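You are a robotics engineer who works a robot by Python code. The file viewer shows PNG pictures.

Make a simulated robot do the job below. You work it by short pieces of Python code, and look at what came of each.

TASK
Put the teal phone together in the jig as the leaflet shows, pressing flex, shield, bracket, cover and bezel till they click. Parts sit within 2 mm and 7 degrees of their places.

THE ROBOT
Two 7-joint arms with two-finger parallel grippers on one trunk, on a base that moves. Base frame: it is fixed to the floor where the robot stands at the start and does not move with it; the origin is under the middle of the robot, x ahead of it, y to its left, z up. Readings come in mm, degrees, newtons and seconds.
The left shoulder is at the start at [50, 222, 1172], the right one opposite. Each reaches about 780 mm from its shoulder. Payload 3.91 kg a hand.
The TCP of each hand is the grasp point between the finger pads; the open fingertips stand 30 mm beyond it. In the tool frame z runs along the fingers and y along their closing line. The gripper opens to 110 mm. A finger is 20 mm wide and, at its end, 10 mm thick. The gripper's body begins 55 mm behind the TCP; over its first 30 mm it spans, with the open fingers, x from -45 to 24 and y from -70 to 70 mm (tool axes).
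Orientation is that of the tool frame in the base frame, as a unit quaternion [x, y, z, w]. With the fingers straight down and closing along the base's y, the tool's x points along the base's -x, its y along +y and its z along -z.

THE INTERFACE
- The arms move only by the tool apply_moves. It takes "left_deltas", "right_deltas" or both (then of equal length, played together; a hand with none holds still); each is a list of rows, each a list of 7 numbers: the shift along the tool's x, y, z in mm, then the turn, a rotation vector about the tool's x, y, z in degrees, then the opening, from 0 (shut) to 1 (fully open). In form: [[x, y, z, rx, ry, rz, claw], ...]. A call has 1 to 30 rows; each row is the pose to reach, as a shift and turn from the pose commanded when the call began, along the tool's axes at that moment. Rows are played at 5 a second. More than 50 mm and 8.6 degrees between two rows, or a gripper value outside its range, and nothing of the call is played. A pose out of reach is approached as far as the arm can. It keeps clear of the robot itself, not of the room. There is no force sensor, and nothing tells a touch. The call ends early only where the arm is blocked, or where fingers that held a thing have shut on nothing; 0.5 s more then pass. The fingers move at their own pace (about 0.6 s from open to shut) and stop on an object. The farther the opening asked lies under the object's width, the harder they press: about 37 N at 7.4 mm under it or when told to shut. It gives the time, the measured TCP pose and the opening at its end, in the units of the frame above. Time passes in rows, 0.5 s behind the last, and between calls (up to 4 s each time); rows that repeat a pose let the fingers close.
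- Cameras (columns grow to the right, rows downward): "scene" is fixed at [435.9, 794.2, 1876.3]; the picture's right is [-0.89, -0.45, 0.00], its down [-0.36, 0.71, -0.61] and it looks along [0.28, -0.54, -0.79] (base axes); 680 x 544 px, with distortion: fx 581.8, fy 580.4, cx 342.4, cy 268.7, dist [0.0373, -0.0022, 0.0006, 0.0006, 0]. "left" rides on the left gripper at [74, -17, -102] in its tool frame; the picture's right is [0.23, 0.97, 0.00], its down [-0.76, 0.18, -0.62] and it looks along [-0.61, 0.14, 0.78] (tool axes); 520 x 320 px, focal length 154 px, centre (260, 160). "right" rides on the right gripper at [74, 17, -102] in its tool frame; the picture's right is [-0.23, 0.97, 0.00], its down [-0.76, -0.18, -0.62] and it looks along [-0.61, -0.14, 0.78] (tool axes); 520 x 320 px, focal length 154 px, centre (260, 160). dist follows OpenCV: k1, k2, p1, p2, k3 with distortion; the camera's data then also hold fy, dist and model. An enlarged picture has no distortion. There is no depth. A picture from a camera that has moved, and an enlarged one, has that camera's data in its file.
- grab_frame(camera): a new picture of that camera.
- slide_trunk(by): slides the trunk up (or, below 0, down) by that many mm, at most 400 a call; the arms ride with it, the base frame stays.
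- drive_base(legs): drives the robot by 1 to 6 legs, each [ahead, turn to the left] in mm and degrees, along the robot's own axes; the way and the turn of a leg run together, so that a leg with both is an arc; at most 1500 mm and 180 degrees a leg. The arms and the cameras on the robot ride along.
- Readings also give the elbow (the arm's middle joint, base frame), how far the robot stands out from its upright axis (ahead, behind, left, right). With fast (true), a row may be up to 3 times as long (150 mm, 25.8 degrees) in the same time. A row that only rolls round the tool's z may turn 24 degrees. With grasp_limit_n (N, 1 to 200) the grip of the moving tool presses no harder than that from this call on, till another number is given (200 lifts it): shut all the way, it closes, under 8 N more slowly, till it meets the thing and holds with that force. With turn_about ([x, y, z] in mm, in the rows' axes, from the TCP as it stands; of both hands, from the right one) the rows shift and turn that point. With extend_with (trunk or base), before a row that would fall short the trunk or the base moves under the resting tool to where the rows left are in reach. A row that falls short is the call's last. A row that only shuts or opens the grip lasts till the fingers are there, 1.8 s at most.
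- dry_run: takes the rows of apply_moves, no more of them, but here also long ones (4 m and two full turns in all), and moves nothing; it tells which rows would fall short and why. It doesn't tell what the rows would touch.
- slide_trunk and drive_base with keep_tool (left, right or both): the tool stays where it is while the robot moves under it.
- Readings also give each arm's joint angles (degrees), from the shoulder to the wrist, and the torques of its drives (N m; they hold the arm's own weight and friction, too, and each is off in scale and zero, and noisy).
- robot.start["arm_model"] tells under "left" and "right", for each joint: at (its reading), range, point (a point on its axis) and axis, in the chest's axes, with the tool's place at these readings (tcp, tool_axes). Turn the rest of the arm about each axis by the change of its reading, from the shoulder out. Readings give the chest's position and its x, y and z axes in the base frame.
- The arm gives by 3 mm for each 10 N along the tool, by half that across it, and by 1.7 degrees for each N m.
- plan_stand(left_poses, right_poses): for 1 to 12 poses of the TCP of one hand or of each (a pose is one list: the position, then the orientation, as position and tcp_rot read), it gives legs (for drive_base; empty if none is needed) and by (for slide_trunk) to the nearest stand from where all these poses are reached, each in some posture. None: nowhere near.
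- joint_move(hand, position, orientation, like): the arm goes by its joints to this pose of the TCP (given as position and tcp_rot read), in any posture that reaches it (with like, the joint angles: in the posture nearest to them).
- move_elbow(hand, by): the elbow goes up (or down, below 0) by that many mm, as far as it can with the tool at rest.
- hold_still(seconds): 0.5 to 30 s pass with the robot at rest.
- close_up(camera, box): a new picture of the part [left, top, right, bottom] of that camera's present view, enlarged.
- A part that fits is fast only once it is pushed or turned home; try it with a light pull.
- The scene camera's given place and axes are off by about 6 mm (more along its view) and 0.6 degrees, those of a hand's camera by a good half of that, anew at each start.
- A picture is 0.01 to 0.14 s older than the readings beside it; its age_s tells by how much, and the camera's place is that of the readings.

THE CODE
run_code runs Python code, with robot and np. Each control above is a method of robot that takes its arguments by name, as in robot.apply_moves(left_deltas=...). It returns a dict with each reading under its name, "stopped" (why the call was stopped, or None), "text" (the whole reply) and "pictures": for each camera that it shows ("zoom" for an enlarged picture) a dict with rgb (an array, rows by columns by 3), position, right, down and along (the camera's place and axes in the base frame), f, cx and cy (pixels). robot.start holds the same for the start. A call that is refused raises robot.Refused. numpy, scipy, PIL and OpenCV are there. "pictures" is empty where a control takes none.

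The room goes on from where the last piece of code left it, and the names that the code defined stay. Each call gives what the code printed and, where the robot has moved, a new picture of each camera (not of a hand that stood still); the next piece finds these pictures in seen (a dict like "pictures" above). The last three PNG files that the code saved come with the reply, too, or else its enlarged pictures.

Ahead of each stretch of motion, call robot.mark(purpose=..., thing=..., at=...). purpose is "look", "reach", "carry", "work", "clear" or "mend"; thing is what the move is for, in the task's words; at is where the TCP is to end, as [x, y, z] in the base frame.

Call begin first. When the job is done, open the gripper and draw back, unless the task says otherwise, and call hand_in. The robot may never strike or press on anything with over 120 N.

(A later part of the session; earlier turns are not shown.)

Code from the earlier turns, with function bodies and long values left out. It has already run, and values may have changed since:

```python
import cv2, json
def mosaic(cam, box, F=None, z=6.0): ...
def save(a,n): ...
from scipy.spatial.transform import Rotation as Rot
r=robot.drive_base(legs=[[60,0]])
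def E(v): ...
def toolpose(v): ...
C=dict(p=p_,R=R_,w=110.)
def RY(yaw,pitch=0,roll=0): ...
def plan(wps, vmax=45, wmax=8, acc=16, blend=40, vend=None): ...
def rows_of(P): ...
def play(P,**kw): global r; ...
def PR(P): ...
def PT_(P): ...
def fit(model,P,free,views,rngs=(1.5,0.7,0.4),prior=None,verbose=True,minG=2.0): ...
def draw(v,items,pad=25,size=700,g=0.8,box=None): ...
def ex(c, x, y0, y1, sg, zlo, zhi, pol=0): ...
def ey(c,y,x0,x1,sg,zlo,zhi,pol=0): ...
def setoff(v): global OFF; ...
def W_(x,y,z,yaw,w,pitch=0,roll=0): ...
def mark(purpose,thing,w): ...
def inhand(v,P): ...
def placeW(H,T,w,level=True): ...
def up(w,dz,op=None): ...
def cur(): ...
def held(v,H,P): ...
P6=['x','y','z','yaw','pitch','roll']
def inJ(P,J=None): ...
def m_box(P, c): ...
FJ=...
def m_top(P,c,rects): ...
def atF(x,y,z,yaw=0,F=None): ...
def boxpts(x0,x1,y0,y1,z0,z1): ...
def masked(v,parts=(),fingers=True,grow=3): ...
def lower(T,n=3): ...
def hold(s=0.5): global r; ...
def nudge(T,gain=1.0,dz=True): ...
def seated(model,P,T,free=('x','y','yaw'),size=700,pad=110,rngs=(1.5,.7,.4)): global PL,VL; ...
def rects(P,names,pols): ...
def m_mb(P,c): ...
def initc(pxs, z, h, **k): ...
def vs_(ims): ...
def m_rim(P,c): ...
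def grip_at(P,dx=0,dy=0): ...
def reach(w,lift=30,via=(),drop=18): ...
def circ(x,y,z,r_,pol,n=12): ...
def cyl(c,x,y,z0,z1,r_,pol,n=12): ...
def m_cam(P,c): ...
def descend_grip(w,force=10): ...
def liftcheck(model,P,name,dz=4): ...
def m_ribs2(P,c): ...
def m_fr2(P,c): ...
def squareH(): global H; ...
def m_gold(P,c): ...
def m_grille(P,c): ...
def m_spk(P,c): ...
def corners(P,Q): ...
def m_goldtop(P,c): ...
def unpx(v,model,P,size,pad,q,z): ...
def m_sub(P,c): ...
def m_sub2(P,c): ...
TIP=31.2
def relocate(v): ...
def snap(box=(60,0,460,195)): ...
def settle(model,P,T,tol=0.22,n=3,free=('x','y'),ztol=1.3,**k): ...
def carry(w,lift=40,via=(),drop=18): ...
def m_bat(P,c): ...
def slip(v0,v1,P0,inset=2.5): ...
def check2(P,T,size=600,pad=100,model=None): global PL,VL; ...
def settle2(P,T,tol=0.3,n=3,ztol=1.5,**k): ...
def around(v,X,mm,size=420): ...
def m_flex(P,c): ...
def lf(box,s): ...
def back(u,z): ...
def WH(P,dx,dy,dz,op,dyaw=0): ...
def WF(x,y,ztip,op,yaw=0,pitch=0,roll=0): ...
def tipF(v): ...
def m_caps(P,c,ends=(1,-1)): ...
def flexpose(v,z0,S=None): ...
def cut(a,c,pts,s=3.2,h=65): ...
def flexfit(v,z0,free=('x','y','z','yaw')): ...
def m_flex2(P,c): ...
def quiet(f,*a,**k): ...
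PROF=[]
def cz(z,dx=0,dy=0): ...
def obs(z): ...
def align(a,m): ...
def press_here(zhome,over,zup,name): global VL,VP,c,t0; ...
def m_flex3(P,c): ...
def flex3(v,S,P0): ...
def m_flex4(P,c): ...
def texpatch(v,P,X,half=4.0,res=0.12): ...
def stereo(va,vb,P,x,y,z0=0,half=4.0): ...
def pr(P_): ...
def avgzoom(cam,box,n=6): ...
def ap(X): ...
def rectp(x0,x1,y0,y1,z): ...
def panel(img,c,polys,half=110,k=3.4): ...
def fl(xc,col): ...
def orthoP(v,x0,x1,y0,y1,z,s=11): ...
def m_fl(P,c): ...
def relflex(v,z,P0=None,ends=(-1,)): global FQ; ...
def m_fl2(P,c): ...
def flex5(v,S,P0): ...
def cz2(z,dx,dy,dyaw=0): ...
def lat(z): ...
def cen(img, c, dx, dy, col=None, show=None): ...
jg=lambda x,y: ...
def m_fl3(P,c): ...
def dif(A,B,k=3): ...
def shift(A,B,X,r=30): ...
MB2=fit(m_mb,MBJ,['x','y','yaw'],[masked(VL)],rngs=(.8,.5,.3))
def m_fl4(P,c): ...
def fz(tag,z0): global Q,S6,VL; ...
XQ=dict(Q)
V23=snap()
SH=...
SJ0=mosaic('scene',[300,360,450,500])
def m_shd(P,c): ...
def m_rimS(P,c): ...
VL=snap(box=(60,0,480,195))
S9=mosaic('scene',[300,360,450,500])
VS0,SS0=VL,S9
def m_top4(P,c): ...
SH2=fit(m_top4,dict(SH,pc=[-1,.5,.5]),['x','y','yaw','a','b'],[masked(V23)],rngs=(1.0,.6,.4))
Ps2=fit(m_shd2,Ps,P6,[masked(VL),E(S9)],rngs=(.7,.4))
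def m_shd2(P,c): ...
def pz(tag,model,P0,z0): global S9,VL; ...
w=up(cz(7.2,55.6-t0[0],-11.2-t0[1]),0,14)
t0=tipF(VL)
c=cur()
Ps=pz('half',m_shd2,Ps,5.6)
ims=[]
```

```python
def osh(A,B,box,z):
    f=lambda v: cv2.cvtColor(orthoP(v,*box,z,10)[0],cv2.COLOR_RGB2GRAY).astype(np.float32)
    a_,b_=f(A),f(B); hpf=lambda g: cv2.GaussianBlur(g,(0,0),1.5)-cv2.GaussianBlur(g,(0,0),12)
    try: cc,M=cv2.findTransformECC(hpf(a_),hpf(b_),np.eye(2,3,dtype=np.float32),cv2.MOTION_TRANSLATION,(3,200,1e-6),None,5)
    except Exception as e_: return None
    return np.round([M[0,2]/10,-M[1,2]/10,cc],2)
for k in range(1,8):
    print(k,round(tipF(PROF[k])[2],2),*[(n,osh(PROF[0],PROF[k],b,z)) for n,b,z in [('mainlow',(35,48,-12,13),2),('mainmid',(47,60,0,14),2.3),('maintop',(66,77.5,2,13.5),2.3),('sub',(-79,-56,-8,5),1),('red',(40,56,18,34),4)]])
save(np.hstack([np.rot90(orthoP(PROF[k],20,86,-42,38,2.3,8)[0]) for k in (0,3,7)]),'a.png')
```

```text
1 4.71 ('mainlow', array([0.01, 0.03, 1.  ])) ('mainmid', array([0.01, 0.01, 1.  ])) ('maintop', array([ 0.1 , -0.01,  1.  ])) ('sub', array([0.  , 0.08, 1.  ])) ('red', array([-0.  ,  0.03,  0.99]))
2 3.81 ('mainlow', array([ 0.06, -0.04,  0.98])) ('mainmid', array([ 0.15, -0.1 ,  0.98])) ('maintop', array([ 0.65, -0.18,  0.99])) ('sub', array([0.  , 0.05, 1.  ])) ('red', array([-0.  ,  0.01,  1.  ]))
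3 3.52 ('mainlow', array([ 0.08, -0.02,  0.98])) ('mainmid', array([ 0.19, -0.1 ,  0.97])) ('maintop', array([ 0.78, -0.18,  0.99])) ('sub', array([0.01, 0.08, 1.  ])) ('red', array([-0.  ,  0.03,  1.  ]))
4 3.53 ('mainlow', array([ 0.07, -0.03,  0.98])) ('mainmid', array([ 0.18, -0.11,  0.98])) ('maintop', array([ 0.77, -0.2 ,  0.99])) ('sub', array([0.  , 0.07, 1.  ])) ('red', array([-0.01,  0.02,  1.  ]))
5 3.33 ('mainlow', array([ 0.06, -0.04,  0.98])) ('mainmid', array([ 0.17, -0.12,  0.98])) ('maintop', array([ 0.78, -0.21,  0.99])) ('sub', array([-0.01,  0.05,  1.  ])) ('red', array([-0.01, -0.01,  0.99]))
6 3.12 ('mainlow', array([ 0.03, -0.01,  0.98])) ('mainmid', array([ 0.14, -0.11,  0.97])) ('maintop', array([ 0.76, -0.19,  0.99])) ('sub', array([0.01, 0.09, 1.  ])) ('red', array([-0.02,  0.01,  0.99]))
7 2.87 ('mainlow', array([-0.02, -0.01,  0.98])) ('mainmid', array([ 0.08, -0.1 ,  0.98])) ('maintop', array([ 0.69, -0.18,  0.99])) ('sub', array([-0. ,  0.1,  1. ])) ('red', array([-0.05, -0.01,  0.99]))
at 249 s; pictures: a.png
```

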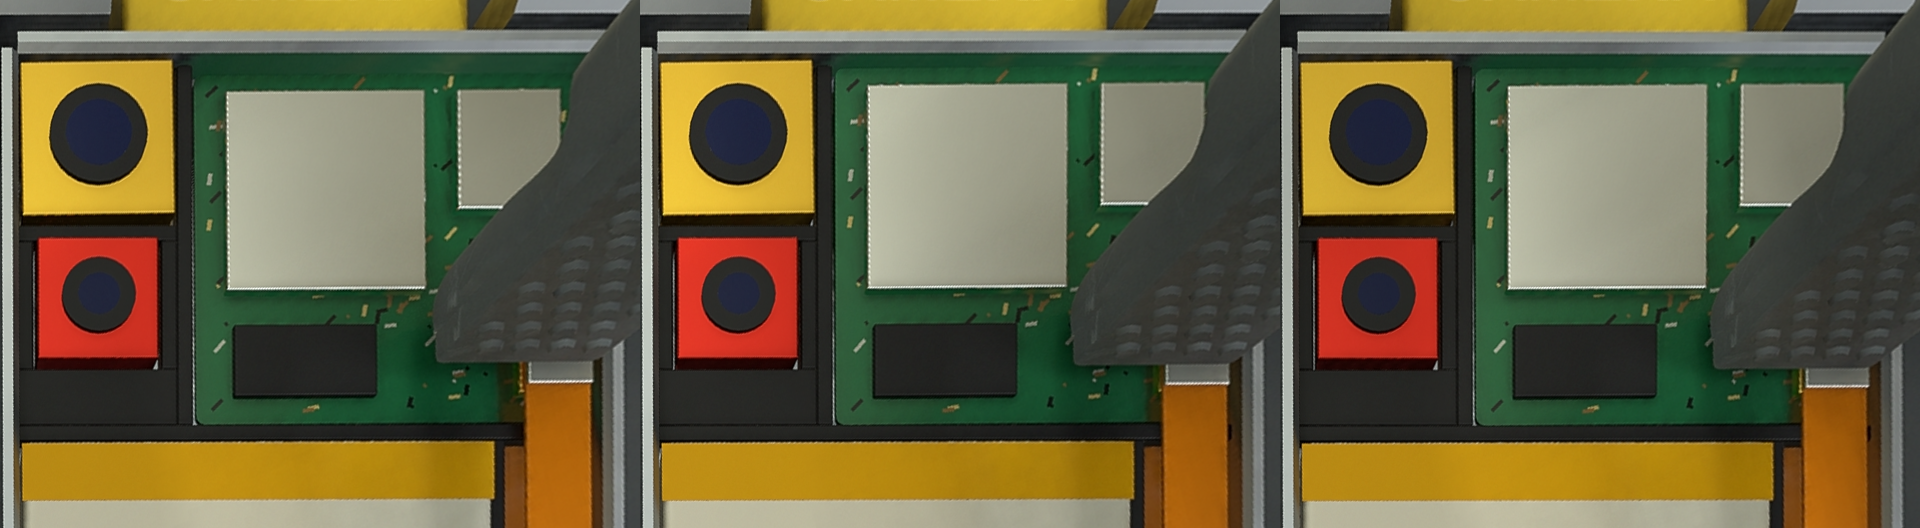

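```python
Ps=dict(SH,a=22.05,b=24.55,h=.8,pol=[-1,.1,.9],m=3,**atF(56.2,-11.3,6.2,yaw=.35))
t0=tipF(VL); c=cur(); dx,dy=53.2-t0[0],-11.3-t0[1]
w=up(cz(7.6,dx,dy),0,55); w[6]-=.25; w[5]+=.1; mark('mend','shield',up(w,-2.8))
play([cz(7.5),up(cz(9,dx/2,dy/2),0,55),up(w,1.2),up(w,.6),w,w])
VL=snap(box=(60,0,480,195)); print(tipF(VL)); setoff(VL)
save(draw(E(VL),[(m_box,Ps)],size=700,pad=90),'a.png')
```

```text
rows 6 cmd [625.76 402.19 965.94] -14.02 | read [625.1, 403.2, 966.3] [-14.01   0.14   0.21] w 54.8 q [89.8, 121.3, -92.8, 78.6, 90.3, -87.1, -17.6] tq [-2.03, -0.57, 7.56, 0.76, 0.0, -0.02, -0.03] chest [101.1, -69.5, 1171.5]
n 83 seen tool [625.19 402.52 966.12] [-14.    -0.05   0.24]  minus cmd [-0.57  0.33  0.19] [ 0.01 -0.15  0.29]
[ 52.95 -11.34   7.48]
at 250 s; pictures: scene, left, a.png
```

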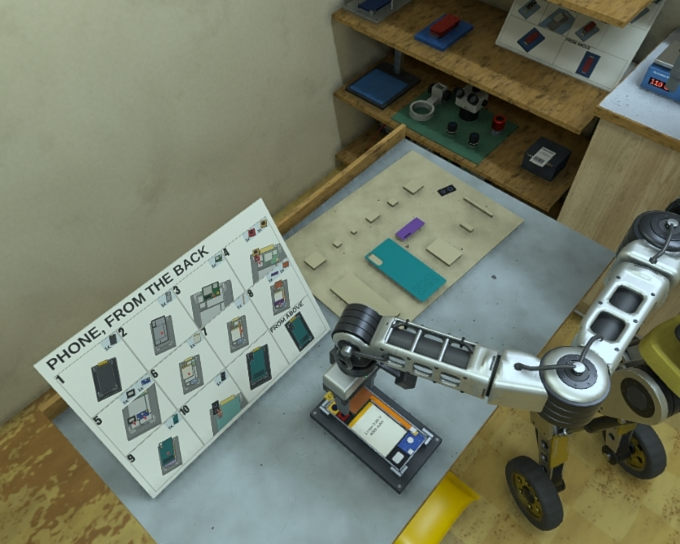

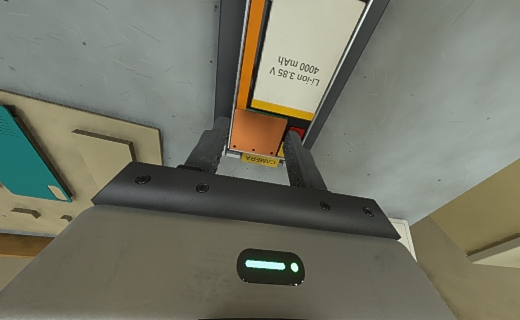

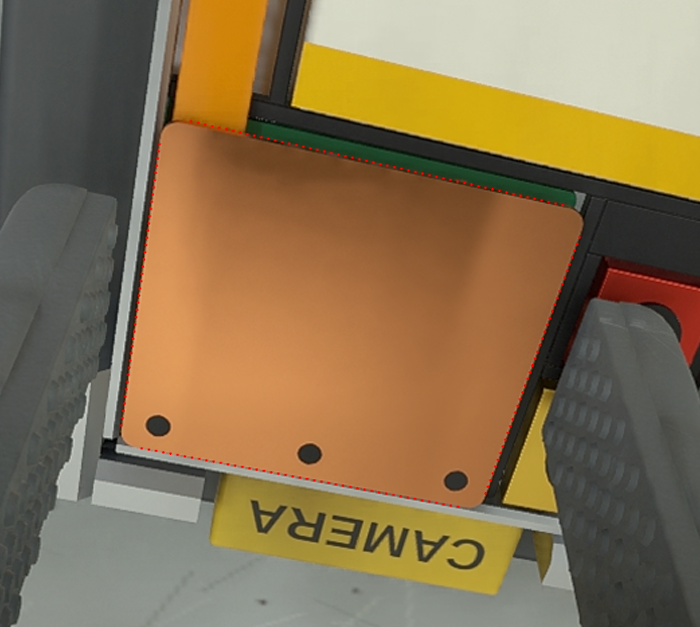

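```python
t0=tipF(VL); c=cur(); w=cz(4.85)
play([cz(6.0),w,w,up(w,0,0),up(w,0,0)],grasp_limit_n=10)
VG=snap(box=(60,0,480,195)); print(tipF(VG))
P1=fit(m_box,Ps,['x','y','yaw'],[masked(VG)],rngs=(1.2,.6,.4)); print(inJ(P1,FJ)); H=inhand(VG,P1)
c=cur(); play([up(c,1),up(c,2.5),up(c,4)])
VL=snap(box=(60,0,480,195)); print(tipF(VL)); PL=held(VL,H,P1)
S9=mosaic('scene',[300,360,450,500])
save(draw(E(VL),[(m_box,PL)],size=700,pad=90),'a.png'); save(draw(E(S9),[(m_box,PL)],size=700,pad=60),'b.png')
```

```text
rows 5 cmd [625.76 402.19 963.31] -14.02 | read [625.7, 404.6, 964.4] [-14.01   0.23  -0.03] w 48.6 q [89.9, 121.0, -93.3, 77.9, 90.7, -87.0, -18.1] tq [-2.71, -0.61, 7.23, 0.8, -0.04, -0.02, 0.0] chest [101.0, -69.4, 1171.5]
n 87 seen tool [625.48 403.04 963.65] [-14.05   0.17  -0.17]  minus cmd [-0.27  0.85  0.34] [-0.03  0.07 -0.12]
[ 52.98 -10.99   5.  ]
fit n=[28] med=0.72 out=1 | x=628.29(0.02) y=401.92(0.04) yaw=-13.84(0.10)
[ 56.07 -11.27   6.2    0.85   0.     0.  ]
rows 3 cmd [625.76 402.19 967.31] -14.02 | read [625.6, 401.8, 968.2] [-14.14   0.23  -0.03] w 48.6 q [89.6, 121.2, -92.6, 78.3, 90.6, -87.5, -17.8] tq [-2.76, 0.08, 7.68, 1.01, -0.02, -0.08, -0.01] chest [101.0, -69.6, 1171.5]
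n 93 seen tool [624.76 402.3  967.15] [-14.06   0.2   -0.09]  minus cmd [-1.    0.11 -0.16] [-0.04  0.1  -0.04]
[ 52.45 -11.85   8.51]
at 253 s; pictures: scene, left, a.png, b.png
```

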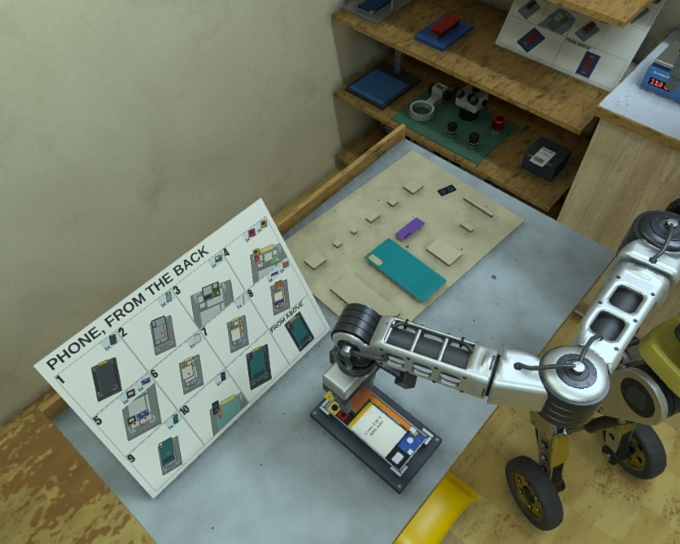

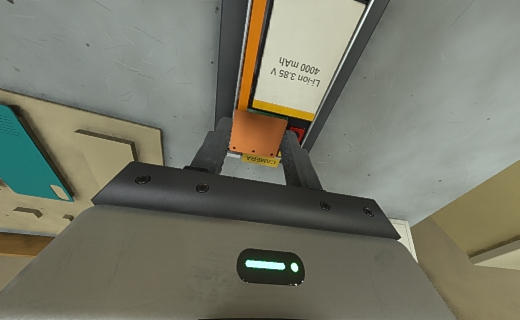

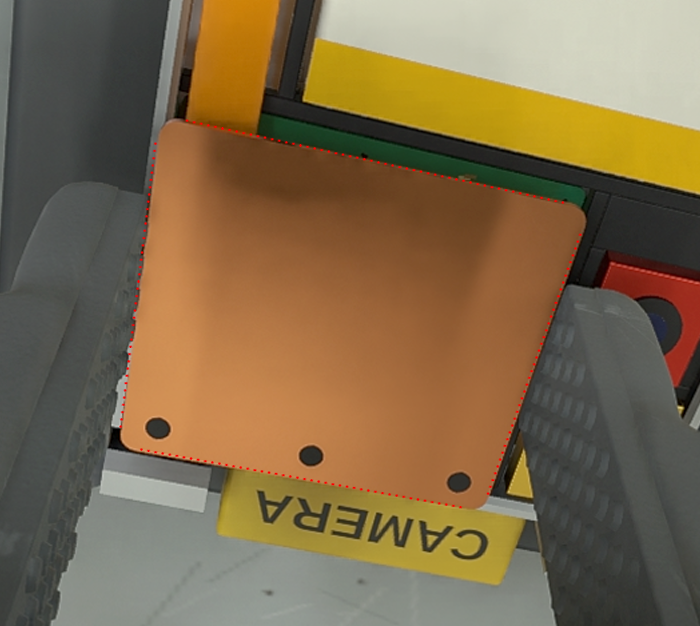

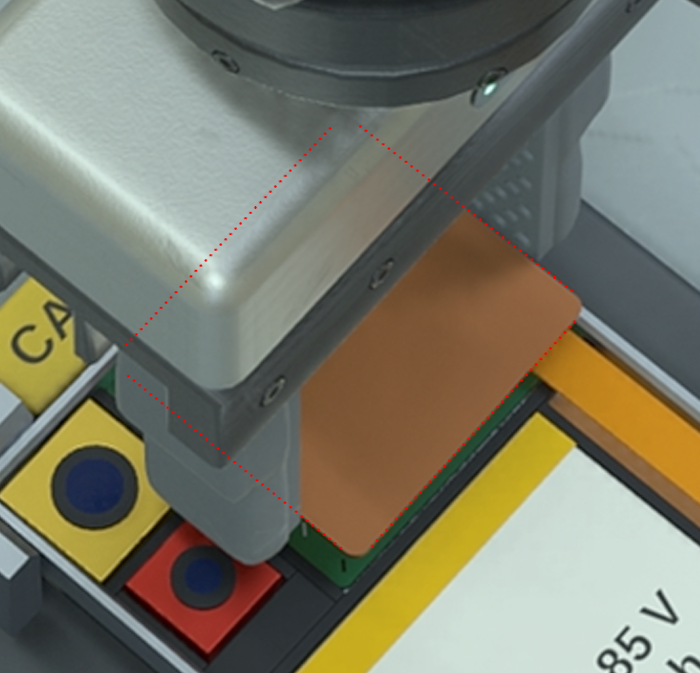

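```python
SR=mosaic('scene',[420,230,470,275])
RB=fit(m_top4,dict(x=605.26,y=10.95,z=914.1,yaw=-18.45,pitch=0.,roll=0.,a=29.,b=20.,pc=0,m=3),['x','y','a','b'],[E(SR)],rngs=(4,2,1,.5))
save(draw(E(SR),[(m_top4,RB)],size=500,pad=40),'b.png')
if abs(RB['x']-605.3)<4 and abs(RB['y']-11)<4 and RB['b']<23.5:
    OFF=np.array([0.3,-.3,-.6,0,0,-.1,0])
    TP=dict(x=605.26,y=10.95,z=915.6,yaw=-18.45,pitch=0.,roll=0.)
    w=placeW(H,TP,0); mark('mend','shield',w); carry(w,lift=25); check2(Ps,TP,size=600)
```

```text
fit n=[16] med=0.01 out=0 | x=606.98(3.50) y=11.78(1.17) a=27.66(3.69) b=21.86(0.05)
rows 18 cmd [602.14  12.53 946.2 ] -18.66 | read [603.6, 13.4, 945.7] [-18.89  -0.11   0.02] w 48.6 q [82.9, 87.0, -89.9, 119.5, 86.1, -84.0, 53.0] tq [4.65, 1.41, 6.78, 0.92, -0.05, 0.06, -0.07] chest [101.1, -69.6, 1171.5]
n 36 seen tool [602.42  12.13 945.53] [-18.84  -0.21  -0.13]  minus cmd [ 0.29 -0.4  -0.67] [-0.18 -0.31 -0.13]
part - target [ 0.13 -0.17 -0.06 -0.18 -0.38  0.04] | tips over floor -13.11
at 257 s; pictures: scene, left, b.png, a.png
```

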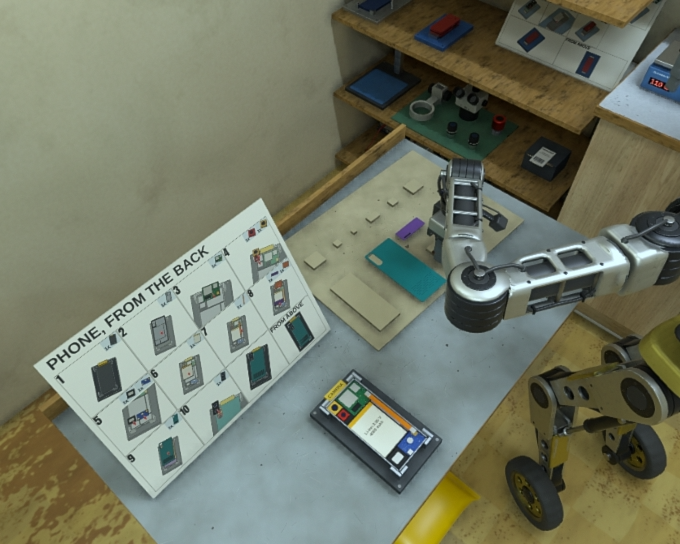

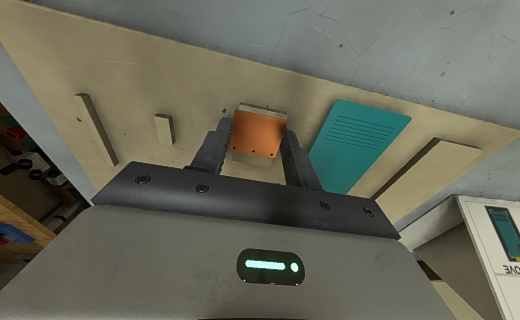

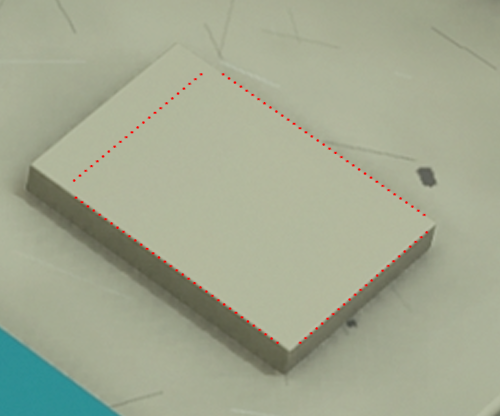

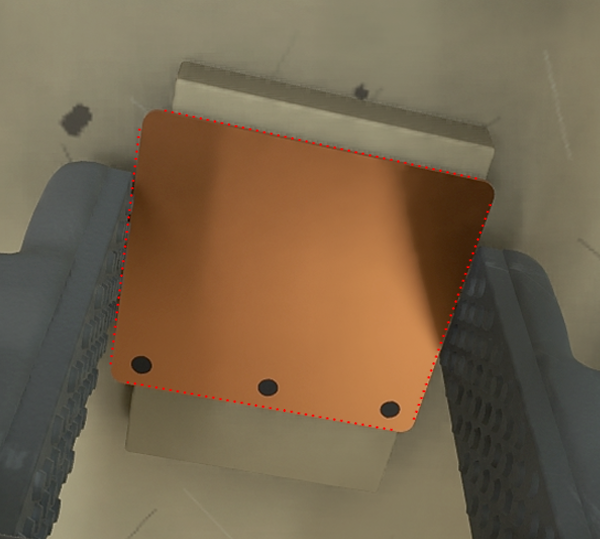

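```python
def WC(x,y,z,op,yaw,pitch,roll):
    T=atF(x,y,z); Rr=RY(T['yaw']+yaw,pitch,roll); p=PT_(T)-Rr@[10,0,TIP]; return W_(*p,T['yaw']+yaw,op,pitch,roll)
def corn(v):
    p,R=toolpose(v); hw=v['r']['left_gripper_width']/2+2
    return np.array([PR(FJ).T@(p+R@[10,s*hw,TIP]-PT_(FJ)) for s in (1,-1)])
OFF=np.array([0.1,-.5,0.1,0.15,0,-.1,0.0])
w=WC(30,-32.2,7.5,71,90,-16,1.7); Rr=RY(w[3],w[5],w[6])
print([PR(FJ).T@(w[:3]+Rr@q-PT_(FJ)) for q in ([10,37.5,TIP],[10,-37.5,TIP],[-10,37.5,TIP],[74,-17,-102],[24,70,-55],[24,-70,-55])])
c=cur(); C0=dict(C); C['w']=56
a_=up(c,35,56); b_=up(w,22); P=plan([a_,b_,w],blend=22,acc=14,vend=6); C.update(C0)
d_=robot.dry_run(left_deltas=rows_of(np.array([up(c,0,56)]*2+list(P)))); print(len(P),d_['text'][:400])
```

```text
[array([ -7.71, -32.  ,   8.47]), array([ 67.26, -31.59,   6.33]), array([ -7.66, -12.77,  13.95]), array([  50.46, -129.74,  117.43]), array([-37.74, -69.26,  88.43]), array([102.2 , -68.49,  84.43])]
18 every row is in reach
at 257 s; pictures: scene
```

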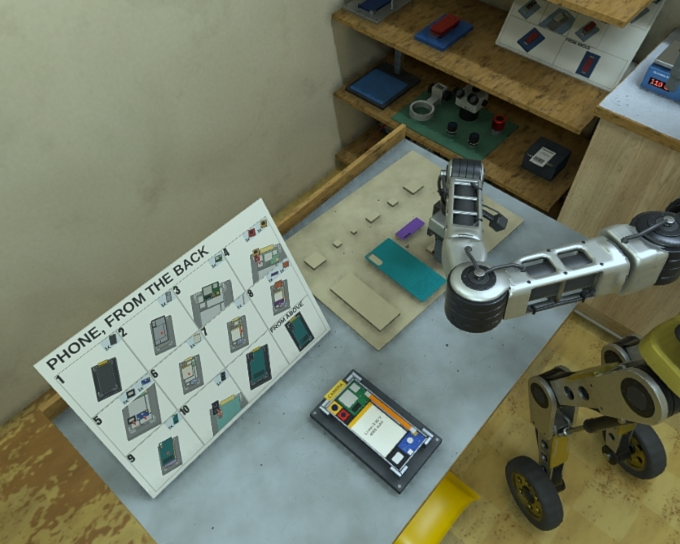

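```python
mark('mend','flex',w); play([up(c,0,56)]*2+list(P))
VL=snap(box=(60,0,480,195)); setoff(VL); print(corn(VL)); S9=mosaic('scene',[300,360,450,500])
def m_fl5(P,c):
    if c[2]>500: return [ey(c,s*P['b'],-42,-18,s,-.7,0,[-1,-.7,0]) for s in (1,-1)]+m_caps(P,c,(-1,))
    return [ey(c,s*P['b'],-42,42,s,-.7,0,[-1,-.7,0]) for s in (1,)]+[ex(c,e*x_,-2,3,sg*e,0,P['top'],[0,0,-1]) for e in (1,-1) for x_,sg in ((P['a'],1),(P['a']-P['l'],-1))]+[ey(c,P['b'],45,53,1,0,P['top'],[0,0,-1])]
Q=fit(m_fl5,dict(XQ,**atF(-6.9,-31.3,4.55,yaw=.3)),['x','y','z','yaw'],[masked(VL),E(S9)],rngs=(1.2,.6,.4)); print('flex',inJ(Q,FJ))
MB2=fit(m_mb,MB2,['x','y','yaw'],[masked(VL)],rngs=(.8,.5,.3)); print('main',inJ(MB2,FJ),'flex in main',inJ(Q,dict(MB2,pitch=0,roll=0))[:4]-[-62.9,-19.5,0,0])
save(draw(E(VL),[(m_fl3,Q),(m_mb,MB2)],size=1100,pad=90),'a.png'); save(S9['rgb'],'b.png'); VB0,SB0=VL,S9
```

```text
rows 20 cmd [598.82 389.53 967.58] 75.17 | read [600.1, 390.3, 969.8] [ 74.98 -15.94   1.7 ] w 71.1 q [88.6, 127.9, -93.4, 98.8, 74.1, -85.9, 86.3] tq [-2.63, -0.82, 7.81, 1.16, -0.25, -0.04, 0.0] chest [101.1, -69.6, 1171.2]
n 87 seen tool [599.77 388.68 967.71] [ 74.86 -16.01   1.64]  minus cmd [ 0.95 -0.85  0.13] [-0.3  -0.11 -0.06]
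[[ -6.6  -32.31   8.56]
 [ 68.48 -32.31   6.5 ]]
fit n=[15, 10] med=0.18 out=1 | x=562.44(0.05) y=399.01(0.04) z=931.79(0.05) yaw=-14.35(0.05)
flex [ -6.89 -30.78   4.35   0.33   0.     0.  ]
fit n=[21] med=0.44 out=1 | x=628.48(0.04) y=401.97(0.05) yaw=-14.37(0.15)
main [ 56.24 -11.17   0.91   0.31   0.13  -0.05] flex in main [-0.34  0.24  3.44  0.02]
at 261 s; pictures: scene, left, a.png, b.png
```

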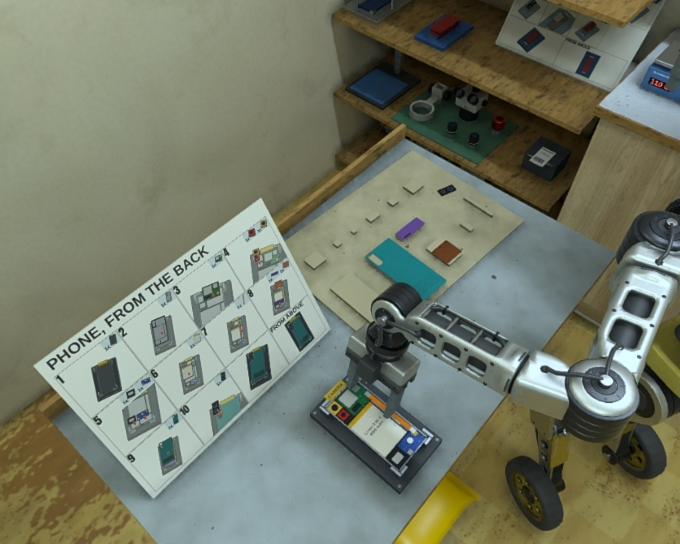

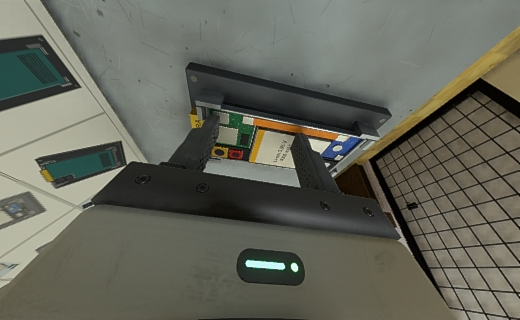

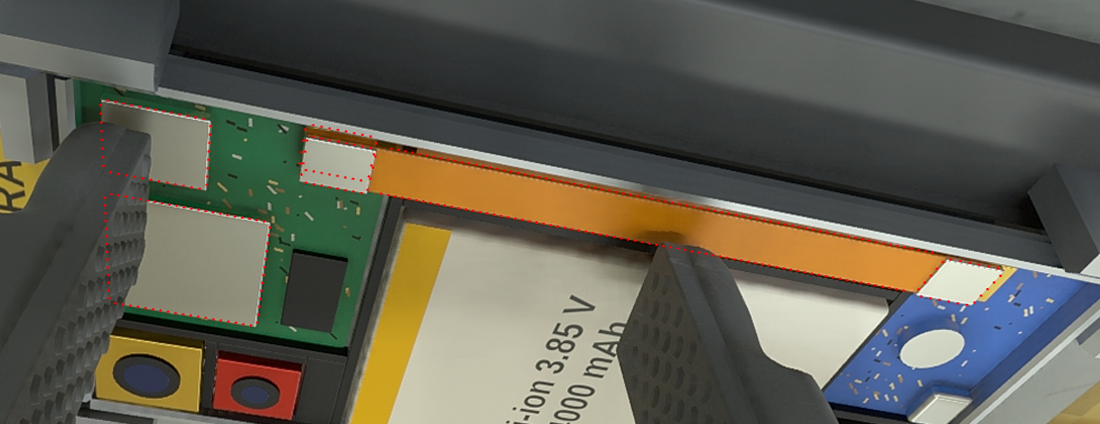

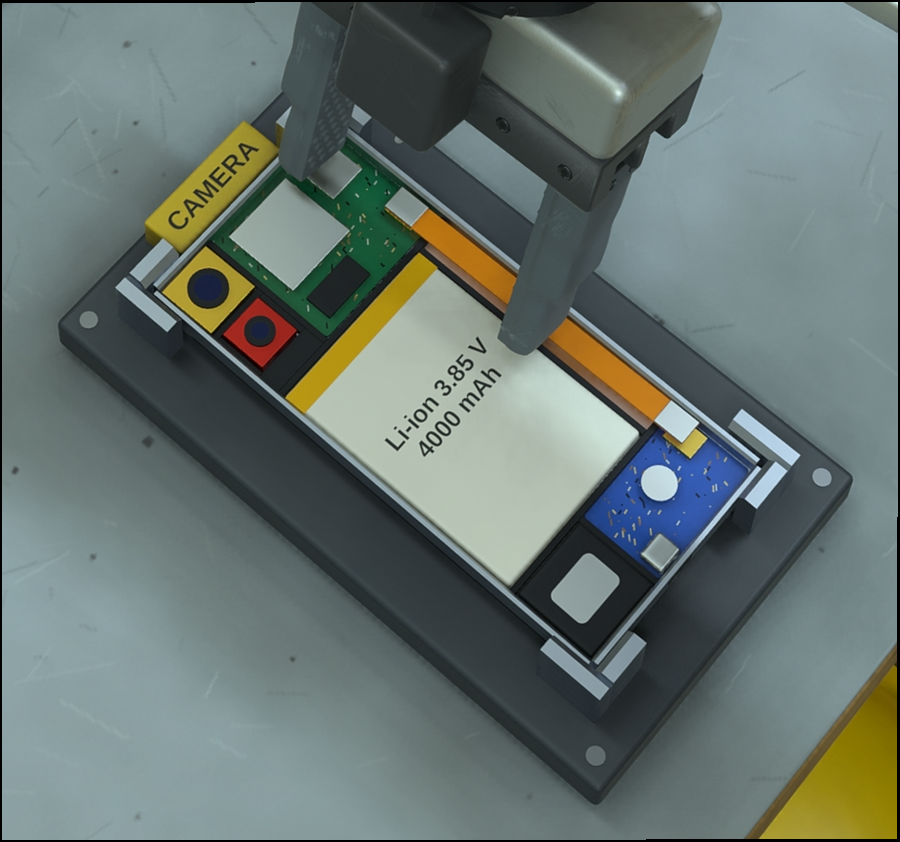

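```python
def fz2(tag,z0):
    global VL,S9,Q
    VL=quiet(snap,box=(60,0,480,195)); S9=mosaic('scene',[300,360,450,500])
    Q=quiet(fit,m_fl5,dict(Q,z=FJ['z']+z0),['x','y','z','yaw','pitch'],[masked(VL),E(S9)],rngs=(1.2,.6,.4))
    print(tag,'B,A',corn(VL).ravel(),'defl',round(toolpose(VL)[0][2]-C['p'][2],2),'tq',r['left_joint torques'][2],'flex',inJ(Q,FJ)[:5],'main',osh(VB0,VL,(49,62,-14,8),2.3),osh(VB0,VL,(35,47,-14,10),2.0))
c=cur(); t0=np.array([0,0,0.]); mark('work','flex',cz(-5.5,-.4,.4))
quiet(play,[cz(z,-.4,.4) for z in (-1.6,-3.2,-4.6,-6)]); fz2('5N',4.0)
for z0,z1 in ((-6,-10),(-10,-14),(-14,-18)):
    if inJ(Q,FJ)[2]<3.45: break
    quiet(play,[cz((z0+z1)/2,-.4,.4),cz(z1,-.4,.4)]); fz2(str(z1),3.7)
save(draw(E(VL),[(m_fl3,Q),(m_mb,MB2)],size=1100,pad=90),'a.png')
```

```text
5N B,A [ -7.82 -32.54   3.96  67.75 -31.99   2.04] defl 1.6 tq 6.63 flex [ -6.77 -30.83   4.36   0.16   0.31] main [ 0.1  -0.18  1.  ] [ 0.11 -0.12  0.99]
-10 B,A [ -7.42 -32.46   3.11  67.66 -31.96   1.65] defl 4.99 tq 2.87 flex [ -6.6  -30.72   3.95  -0.01  -0.13] main [ 0.28 -0.24  0.99] [ 0.27 -0.15  0.98]
-14 B,A [ -7.31 -32.52   2.37  67.78 -31.94   1.34] defl 8.47 tq 0.11 flex [ -6.48 -30.6    2.97   0.18   0.  ] main [ 0.28 -0.36  0.99] [ 0.28 -0.26  0.97]
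at 272 s; pictures: scene, left, a.png
```

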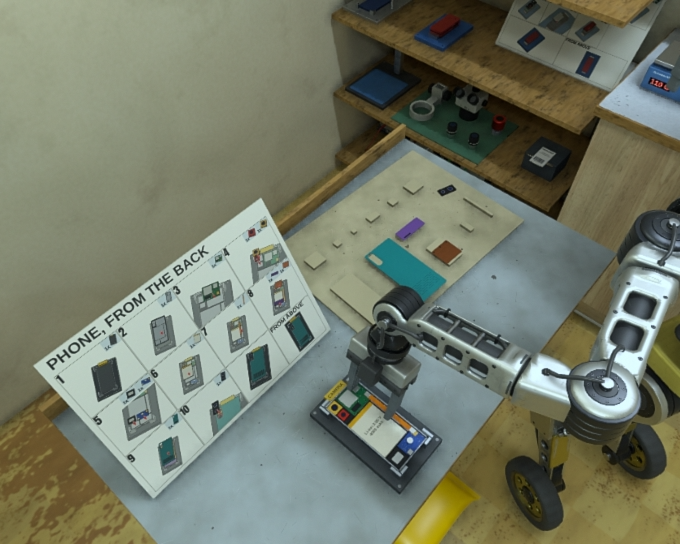

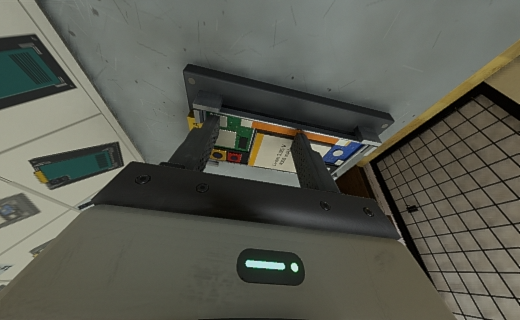

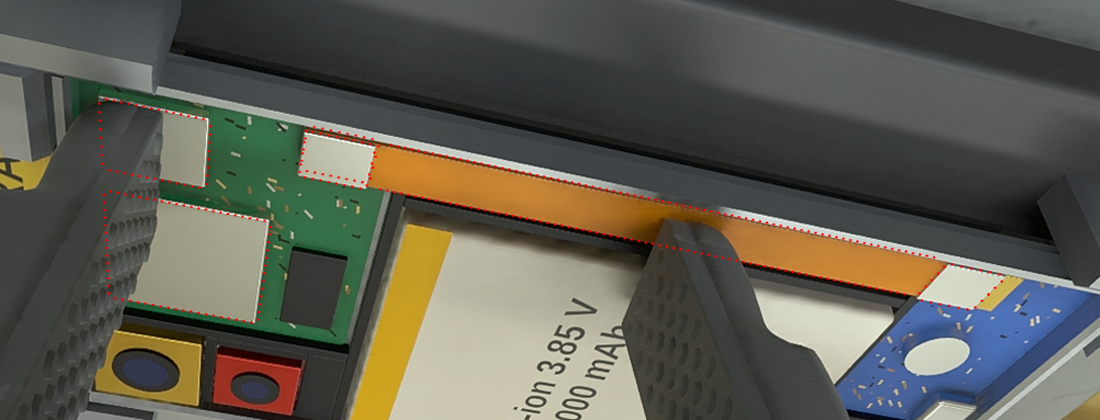

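```python
quiet(play,[cz(z,-.4,.4) for z in (-16,-16,-12,-8,-5,-2,1)]); fz2('up',3.6)
save(draw(E(VL),[(m_fl3,Q),(m_mb,MB2)],size=1100,pad=90),'a.png'); save(dif(S9,SB0,2),'b.png')
```

```text
up B,A [ -8.47 -32.24   9.67  66.8  -31.74   7.62] defl 0.25 tq 7.74 flex [ -6.72 -31.05   3.24   0.22  -0.09] main [ 0.09 -0.5   1.  ] [ 0.09 -0.56  0.99]
at 274 s; pictures: scene, left, a.png, b.png
```

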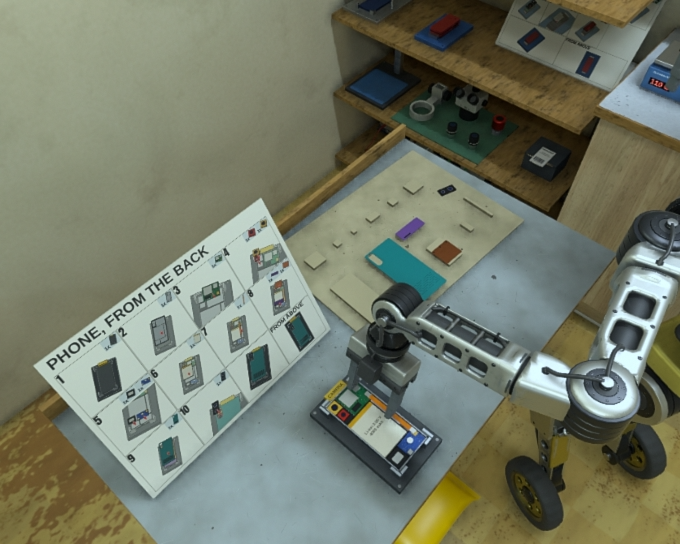

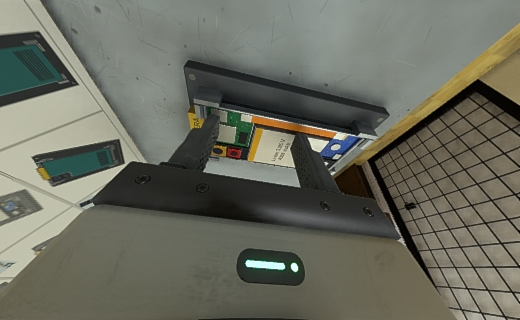

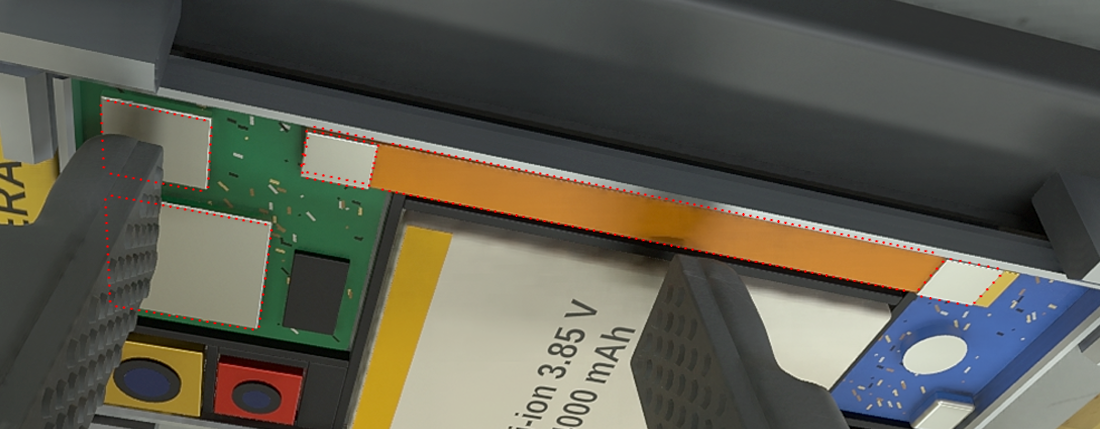

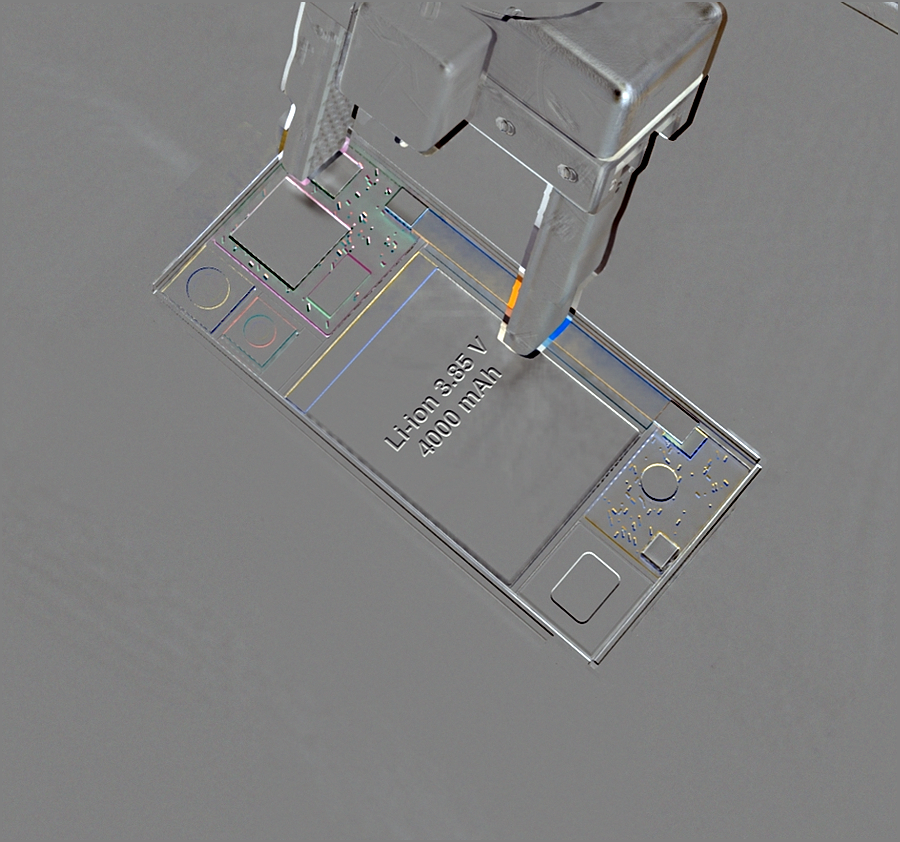

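```python
XQ=dict(Q); MB2=fit(m_mb,MB2,['x','y','yaw'],[masked(VL)],rngs=(1.0,.5,.3)); print('main',inJ(MB2,FJ),'flex in main',inJ(Q,dict(MB2,pitch=0,roll=0))[:4])
SR=mosaic('scene',[420,230,470,275]); SH=fit(m_box,dict(Ps,**dict(TP,z=914.9)),['x','y','yaw'],[E(SR)],rngs=(2,1,.5))
OFF=np.array([0.3,-.4,-.7,-.15,0,-.25,-.1])
g=grip_at(SH,-3,0); w=W_(g[0],g[1],SH['z']+39,SH['yaw'],57); mark('reach','shield',w)
reach(w,lift=28)
V25=snap(); setoff(V25); SH=fit(m_box,SH,['x','y','yaw'],[masked(V25)],rngs=(1.5,.7,.4))
save(draw(E(V25),[(m_box,SH)],size=600,pad=80),'a.png')
SJ1=mosaic('scene',[300,360,450,500]); FS=fit(m_rim,FJ,['x','y','yaw'],[E(SJ1)],rngs=(.8,.5,.3)); print('frame by scene',inJ(FS,FJ)); save(SJ1['rgb'],'b.png')
```

```text
fit n=[20] med=0.35 out=0 | x=628.48(0.04) y=401.48(0.04) yaw=-14.71(0.14)
main [ 56.37 -11.65   0.91  -0.02   0.13  -0.05] flex in main [-63.08 -19.42   2.34   0.24]
fit n=[16] med=0.33 out=0 | x=605.58(0.11) y=11.28(0.07) yaw=-18.72(0.30)
rows 18 cmd [602.44  12.64 954.6 ] -18.57 | read [603.3, 14.1, 954.8] [-18.3    0.15   0.21] w 56.4 q [84.8, 86.9, -90.1, 119.5, 87.1, -85.9, 53.4] tq [5.19, -0.02, 7.31, 0.83, 0.07, -0.09, 0.0] chest [100.9, -70.3, 1172.5]
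n 41 seen tool [602.38  12.84 954.55] [-18.4    0.08   0.24]  minus cmd [-0.06  0.2  -0.05] [ 0.17 -0.17  0.14]
fit n=[40] med=0.20 out=0 | x=605.51(0.02) y=11.14(0.03) yaw=-18.68(0.07)
fit n=[28] med=0.26 out=0 | x=577.30(0.05) y=427.04(0.03) yaw=-14.74(0.05)
frame by scene [ 0.38  0.1   0.   -0.05  0.    0.  ]
at 278 s; pictures: scene, left, a.png, b.png
```

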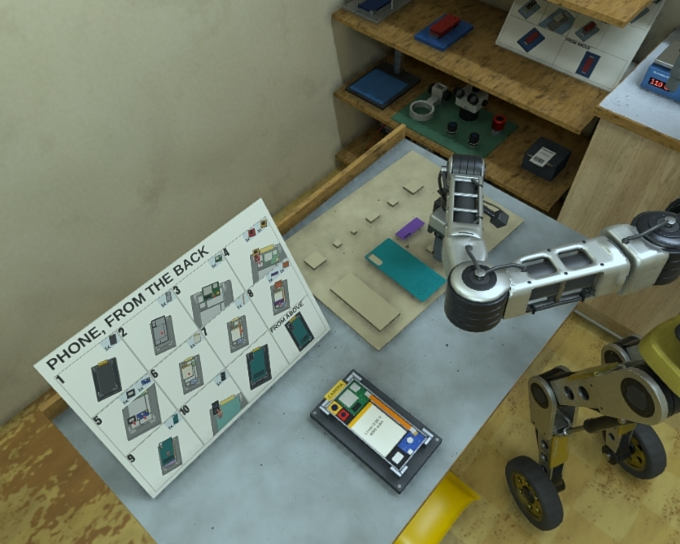

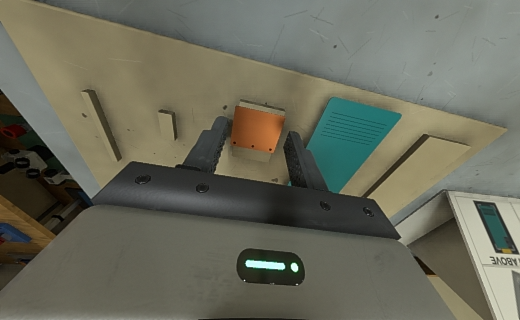

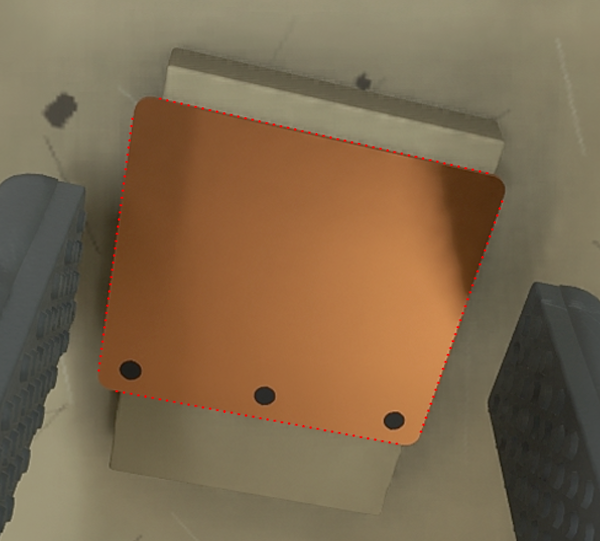

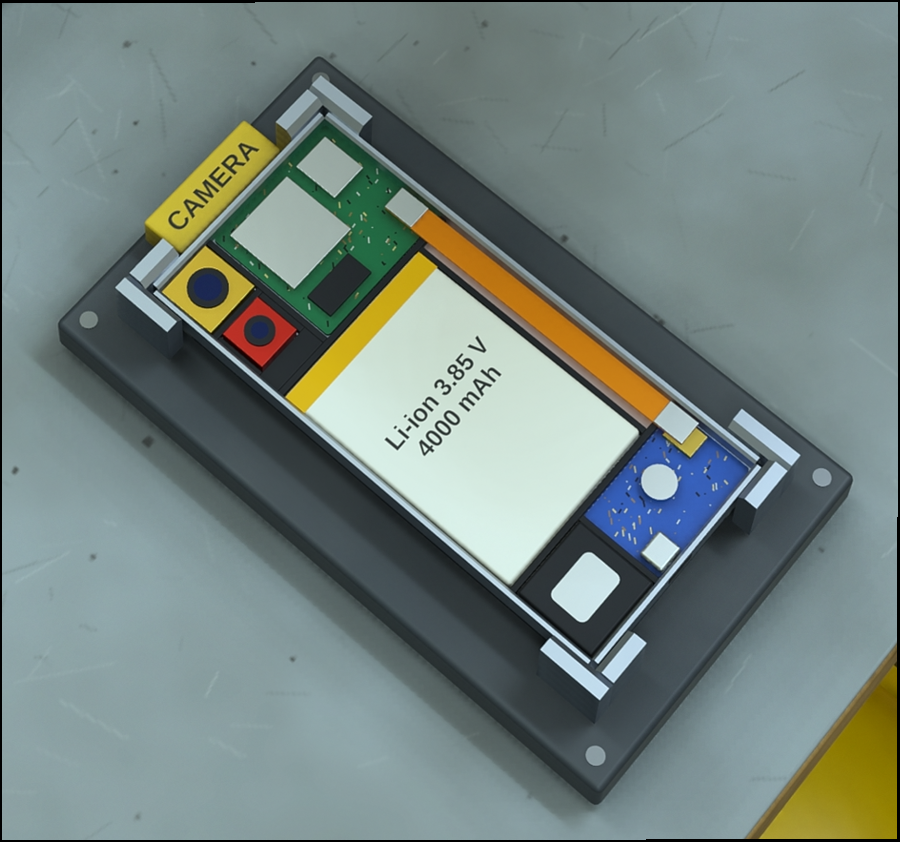

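```python
OFF[2]-=.3
g=grip_at(SH,-3,0); w=W_(g[0],g[1],913.4+TIP,SH['yaw'],C['w']); mark('reach','shield',w)
descend_grip(w,10)
V26=snap(); P1=fit(m_box,SH,['x','y','yaw'],[masked(V26)],rngs=(1.2,.6,.4)); H=inhand(V26,P1); print(H[0],Rot.from_matrix(RY(0)@H[1]).as_euler('ZYX',degrees=True))
save(draw(E(V26),[(m_box,P1)],size=500,pad=60),'b.png')
assert 47.5<r['left_gripper_width']<49.5
OFF=np.array([-0.2,-.1,0.5,-0.08,0,-.12,0.1])
TSH=atF(55.85,-11.0,5.6+TIP-H[0][2],yaw=-.05)
w=placeW(H,TSH,0); mark('carry','shield',w); carry(up(w,4))
check2(SH,TSH,size=700)
```

```text
rows 7 cmd [602.72  11.9  944.95] -18.85 | read [603.9, 12.9, 944.6] [-18.89   0.3   -0.28] w 48.5 q [83.5, 86.8, -90.7, 118.9, 86.6, -83.8, 52.6] tq [5.11, 0.22, 7.17, 1.2, 0.03, -0.01, -0.04] chest [100.9, -70.4, 1172.5]
n 32 seen tool [603.39  11.91 944.79] [-18.84   0.15  -0.35]  minus cmd [ 0.67  0.01 -0.16] [ 0.01 -0.03 -0.21]
fit n=[28] med=0.09 out=0 | x=605.64(0.02) y=10.94(0.03) yaw=-18.46(0.06)
[-2.52 -0.01 29.89] [ 0.38 -0.15  0.35]
rows 18 cmd [625.91 403.   967.74] -15.04 | read [627.4, 403.0, 968.3] [-15.06   0.57  -0.08] w 48.5 q [90.6, 120.7, -92.5, 77.6, 90.0, -88.5, -19.1] tq [-2.11, -0.83, 7.45, 1.3, -0.05, 0.01, -0.01] chest [101.3, -68.7, 1171.6]
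n 96 seen tool [626.4  403.33 968.01] [-15.06   0.42  -0.1 ]  minus cmd [0.48 0.33 0.27] [-0.03  0.3   0.  ]
part - target [0.33 0.54 3.75 0.05 0.27 0.26] | tips over floor 9.37
at 284 s; pictures: scene, left, b.png, a.png
```

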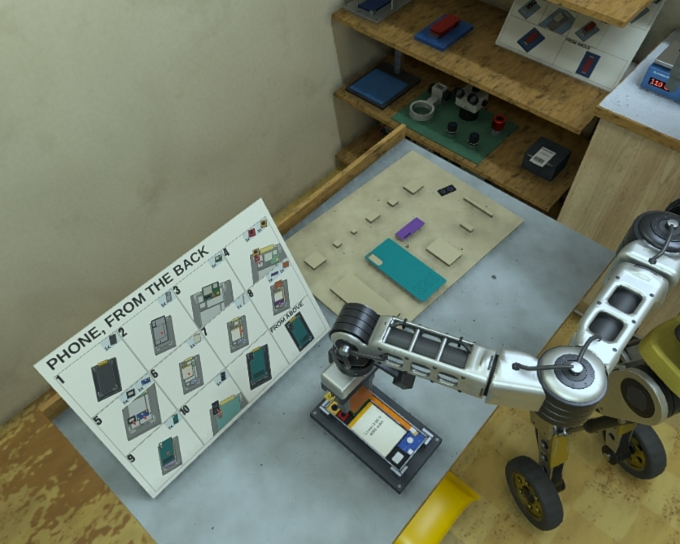

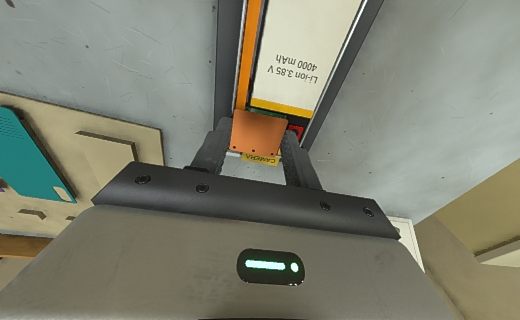

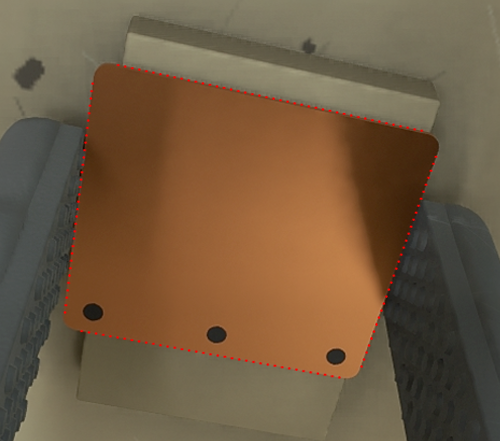

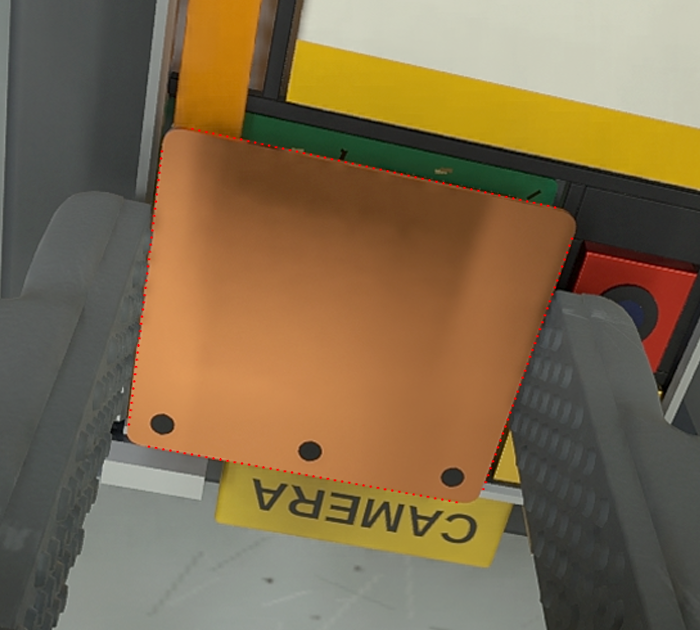

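```python
w,P=lower(TSH); c=cur()
for q in P: q[:2]=c[:2]+.6*(q[:2]-c[:2])
play(P); check2(SH,TSH,size=600); e=inJ(PL,TSH)
if -.7<e[0]<.35 and -.35<e[1]<.7:
    c=cur(); t0=tipF(VL); w=up(cz(8,55.8-t0[0],-11-t0[1]),0,16); w[5]-=.35; mark('clear','shield',w)
    play([up(c,0,55),up(c,0,55),up(c,1.5,55),up(c,4,55),up((c+w)/2,3,16),up(w,1),up(w,.3),w],grasp_limit_n=200)
    VL=snap(box=(60,0,480,195)); setoff(VL); print(tipF(VL))
    Ps=fit(m_box,dict(SH,**atF(55.85,-11,6.2)),['x','y','yaw'],[masked(VL)],rngs=(1.2,.6,.4)); print(inJ(Ps,FJ))
    save(draw(E(VL),[(m_box,Ps)],size=700,pad=90),'a.png')
```

```text
rows 3 cmd [625.64 402.74 963.99] -15.09 | read [626.6, 403.7, 965.9] [-15.06   0.58   0.04] w 48.5 q [90.7, 120.9, -93.2, 77.8, 90.0, -87.8, -19.0] tq [-2.04, -1.52, 7.32, 0.68, 0.03, -0.01, -0.05] chest [101.3, -68.7, 1171.6]
n 86 seen tool [625.93 403.01 964.24] [-15.05   0.36  -0.04]  minus cmd [0.29 0.27 0.24] [0.04 0.24 0.06]
part - target [-0.    0.14 -0.02  0.07  0.21  0.31] | tips over floor 5.6
rows 8 cmd [628.   401.95 966.4 ] -15.09 | read [629.7, 402.8, 966.9] [-15.06  -0.08   0.24] w 16.3 q [90.7, 120.7, -92.8, 77.7, 90.0, -87.6, -19.0] tq [-2.29, -1.49, 7.74, 0.63, 0.04, -0.09, -0.05] chest [101.3, -68.7, 1171.6]
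n 95 seen tool [628.71 402.52 966.43] [-15.06  -0.23   0.08]  minus cmd [0.71 0.57 0.03] [ 0.03 -0.    0.18]
[ 56.45 -10.54   7.79]
fit n=[22] med=0.23 out=6 | x=628.10(0.03) y=401.89(0.04) yaw=-15.05(0.12)
[ 55.89 -11.35   6.2   -0.37   0.     0.  ]
at 287 s; pictures: scene, left, a.png
```

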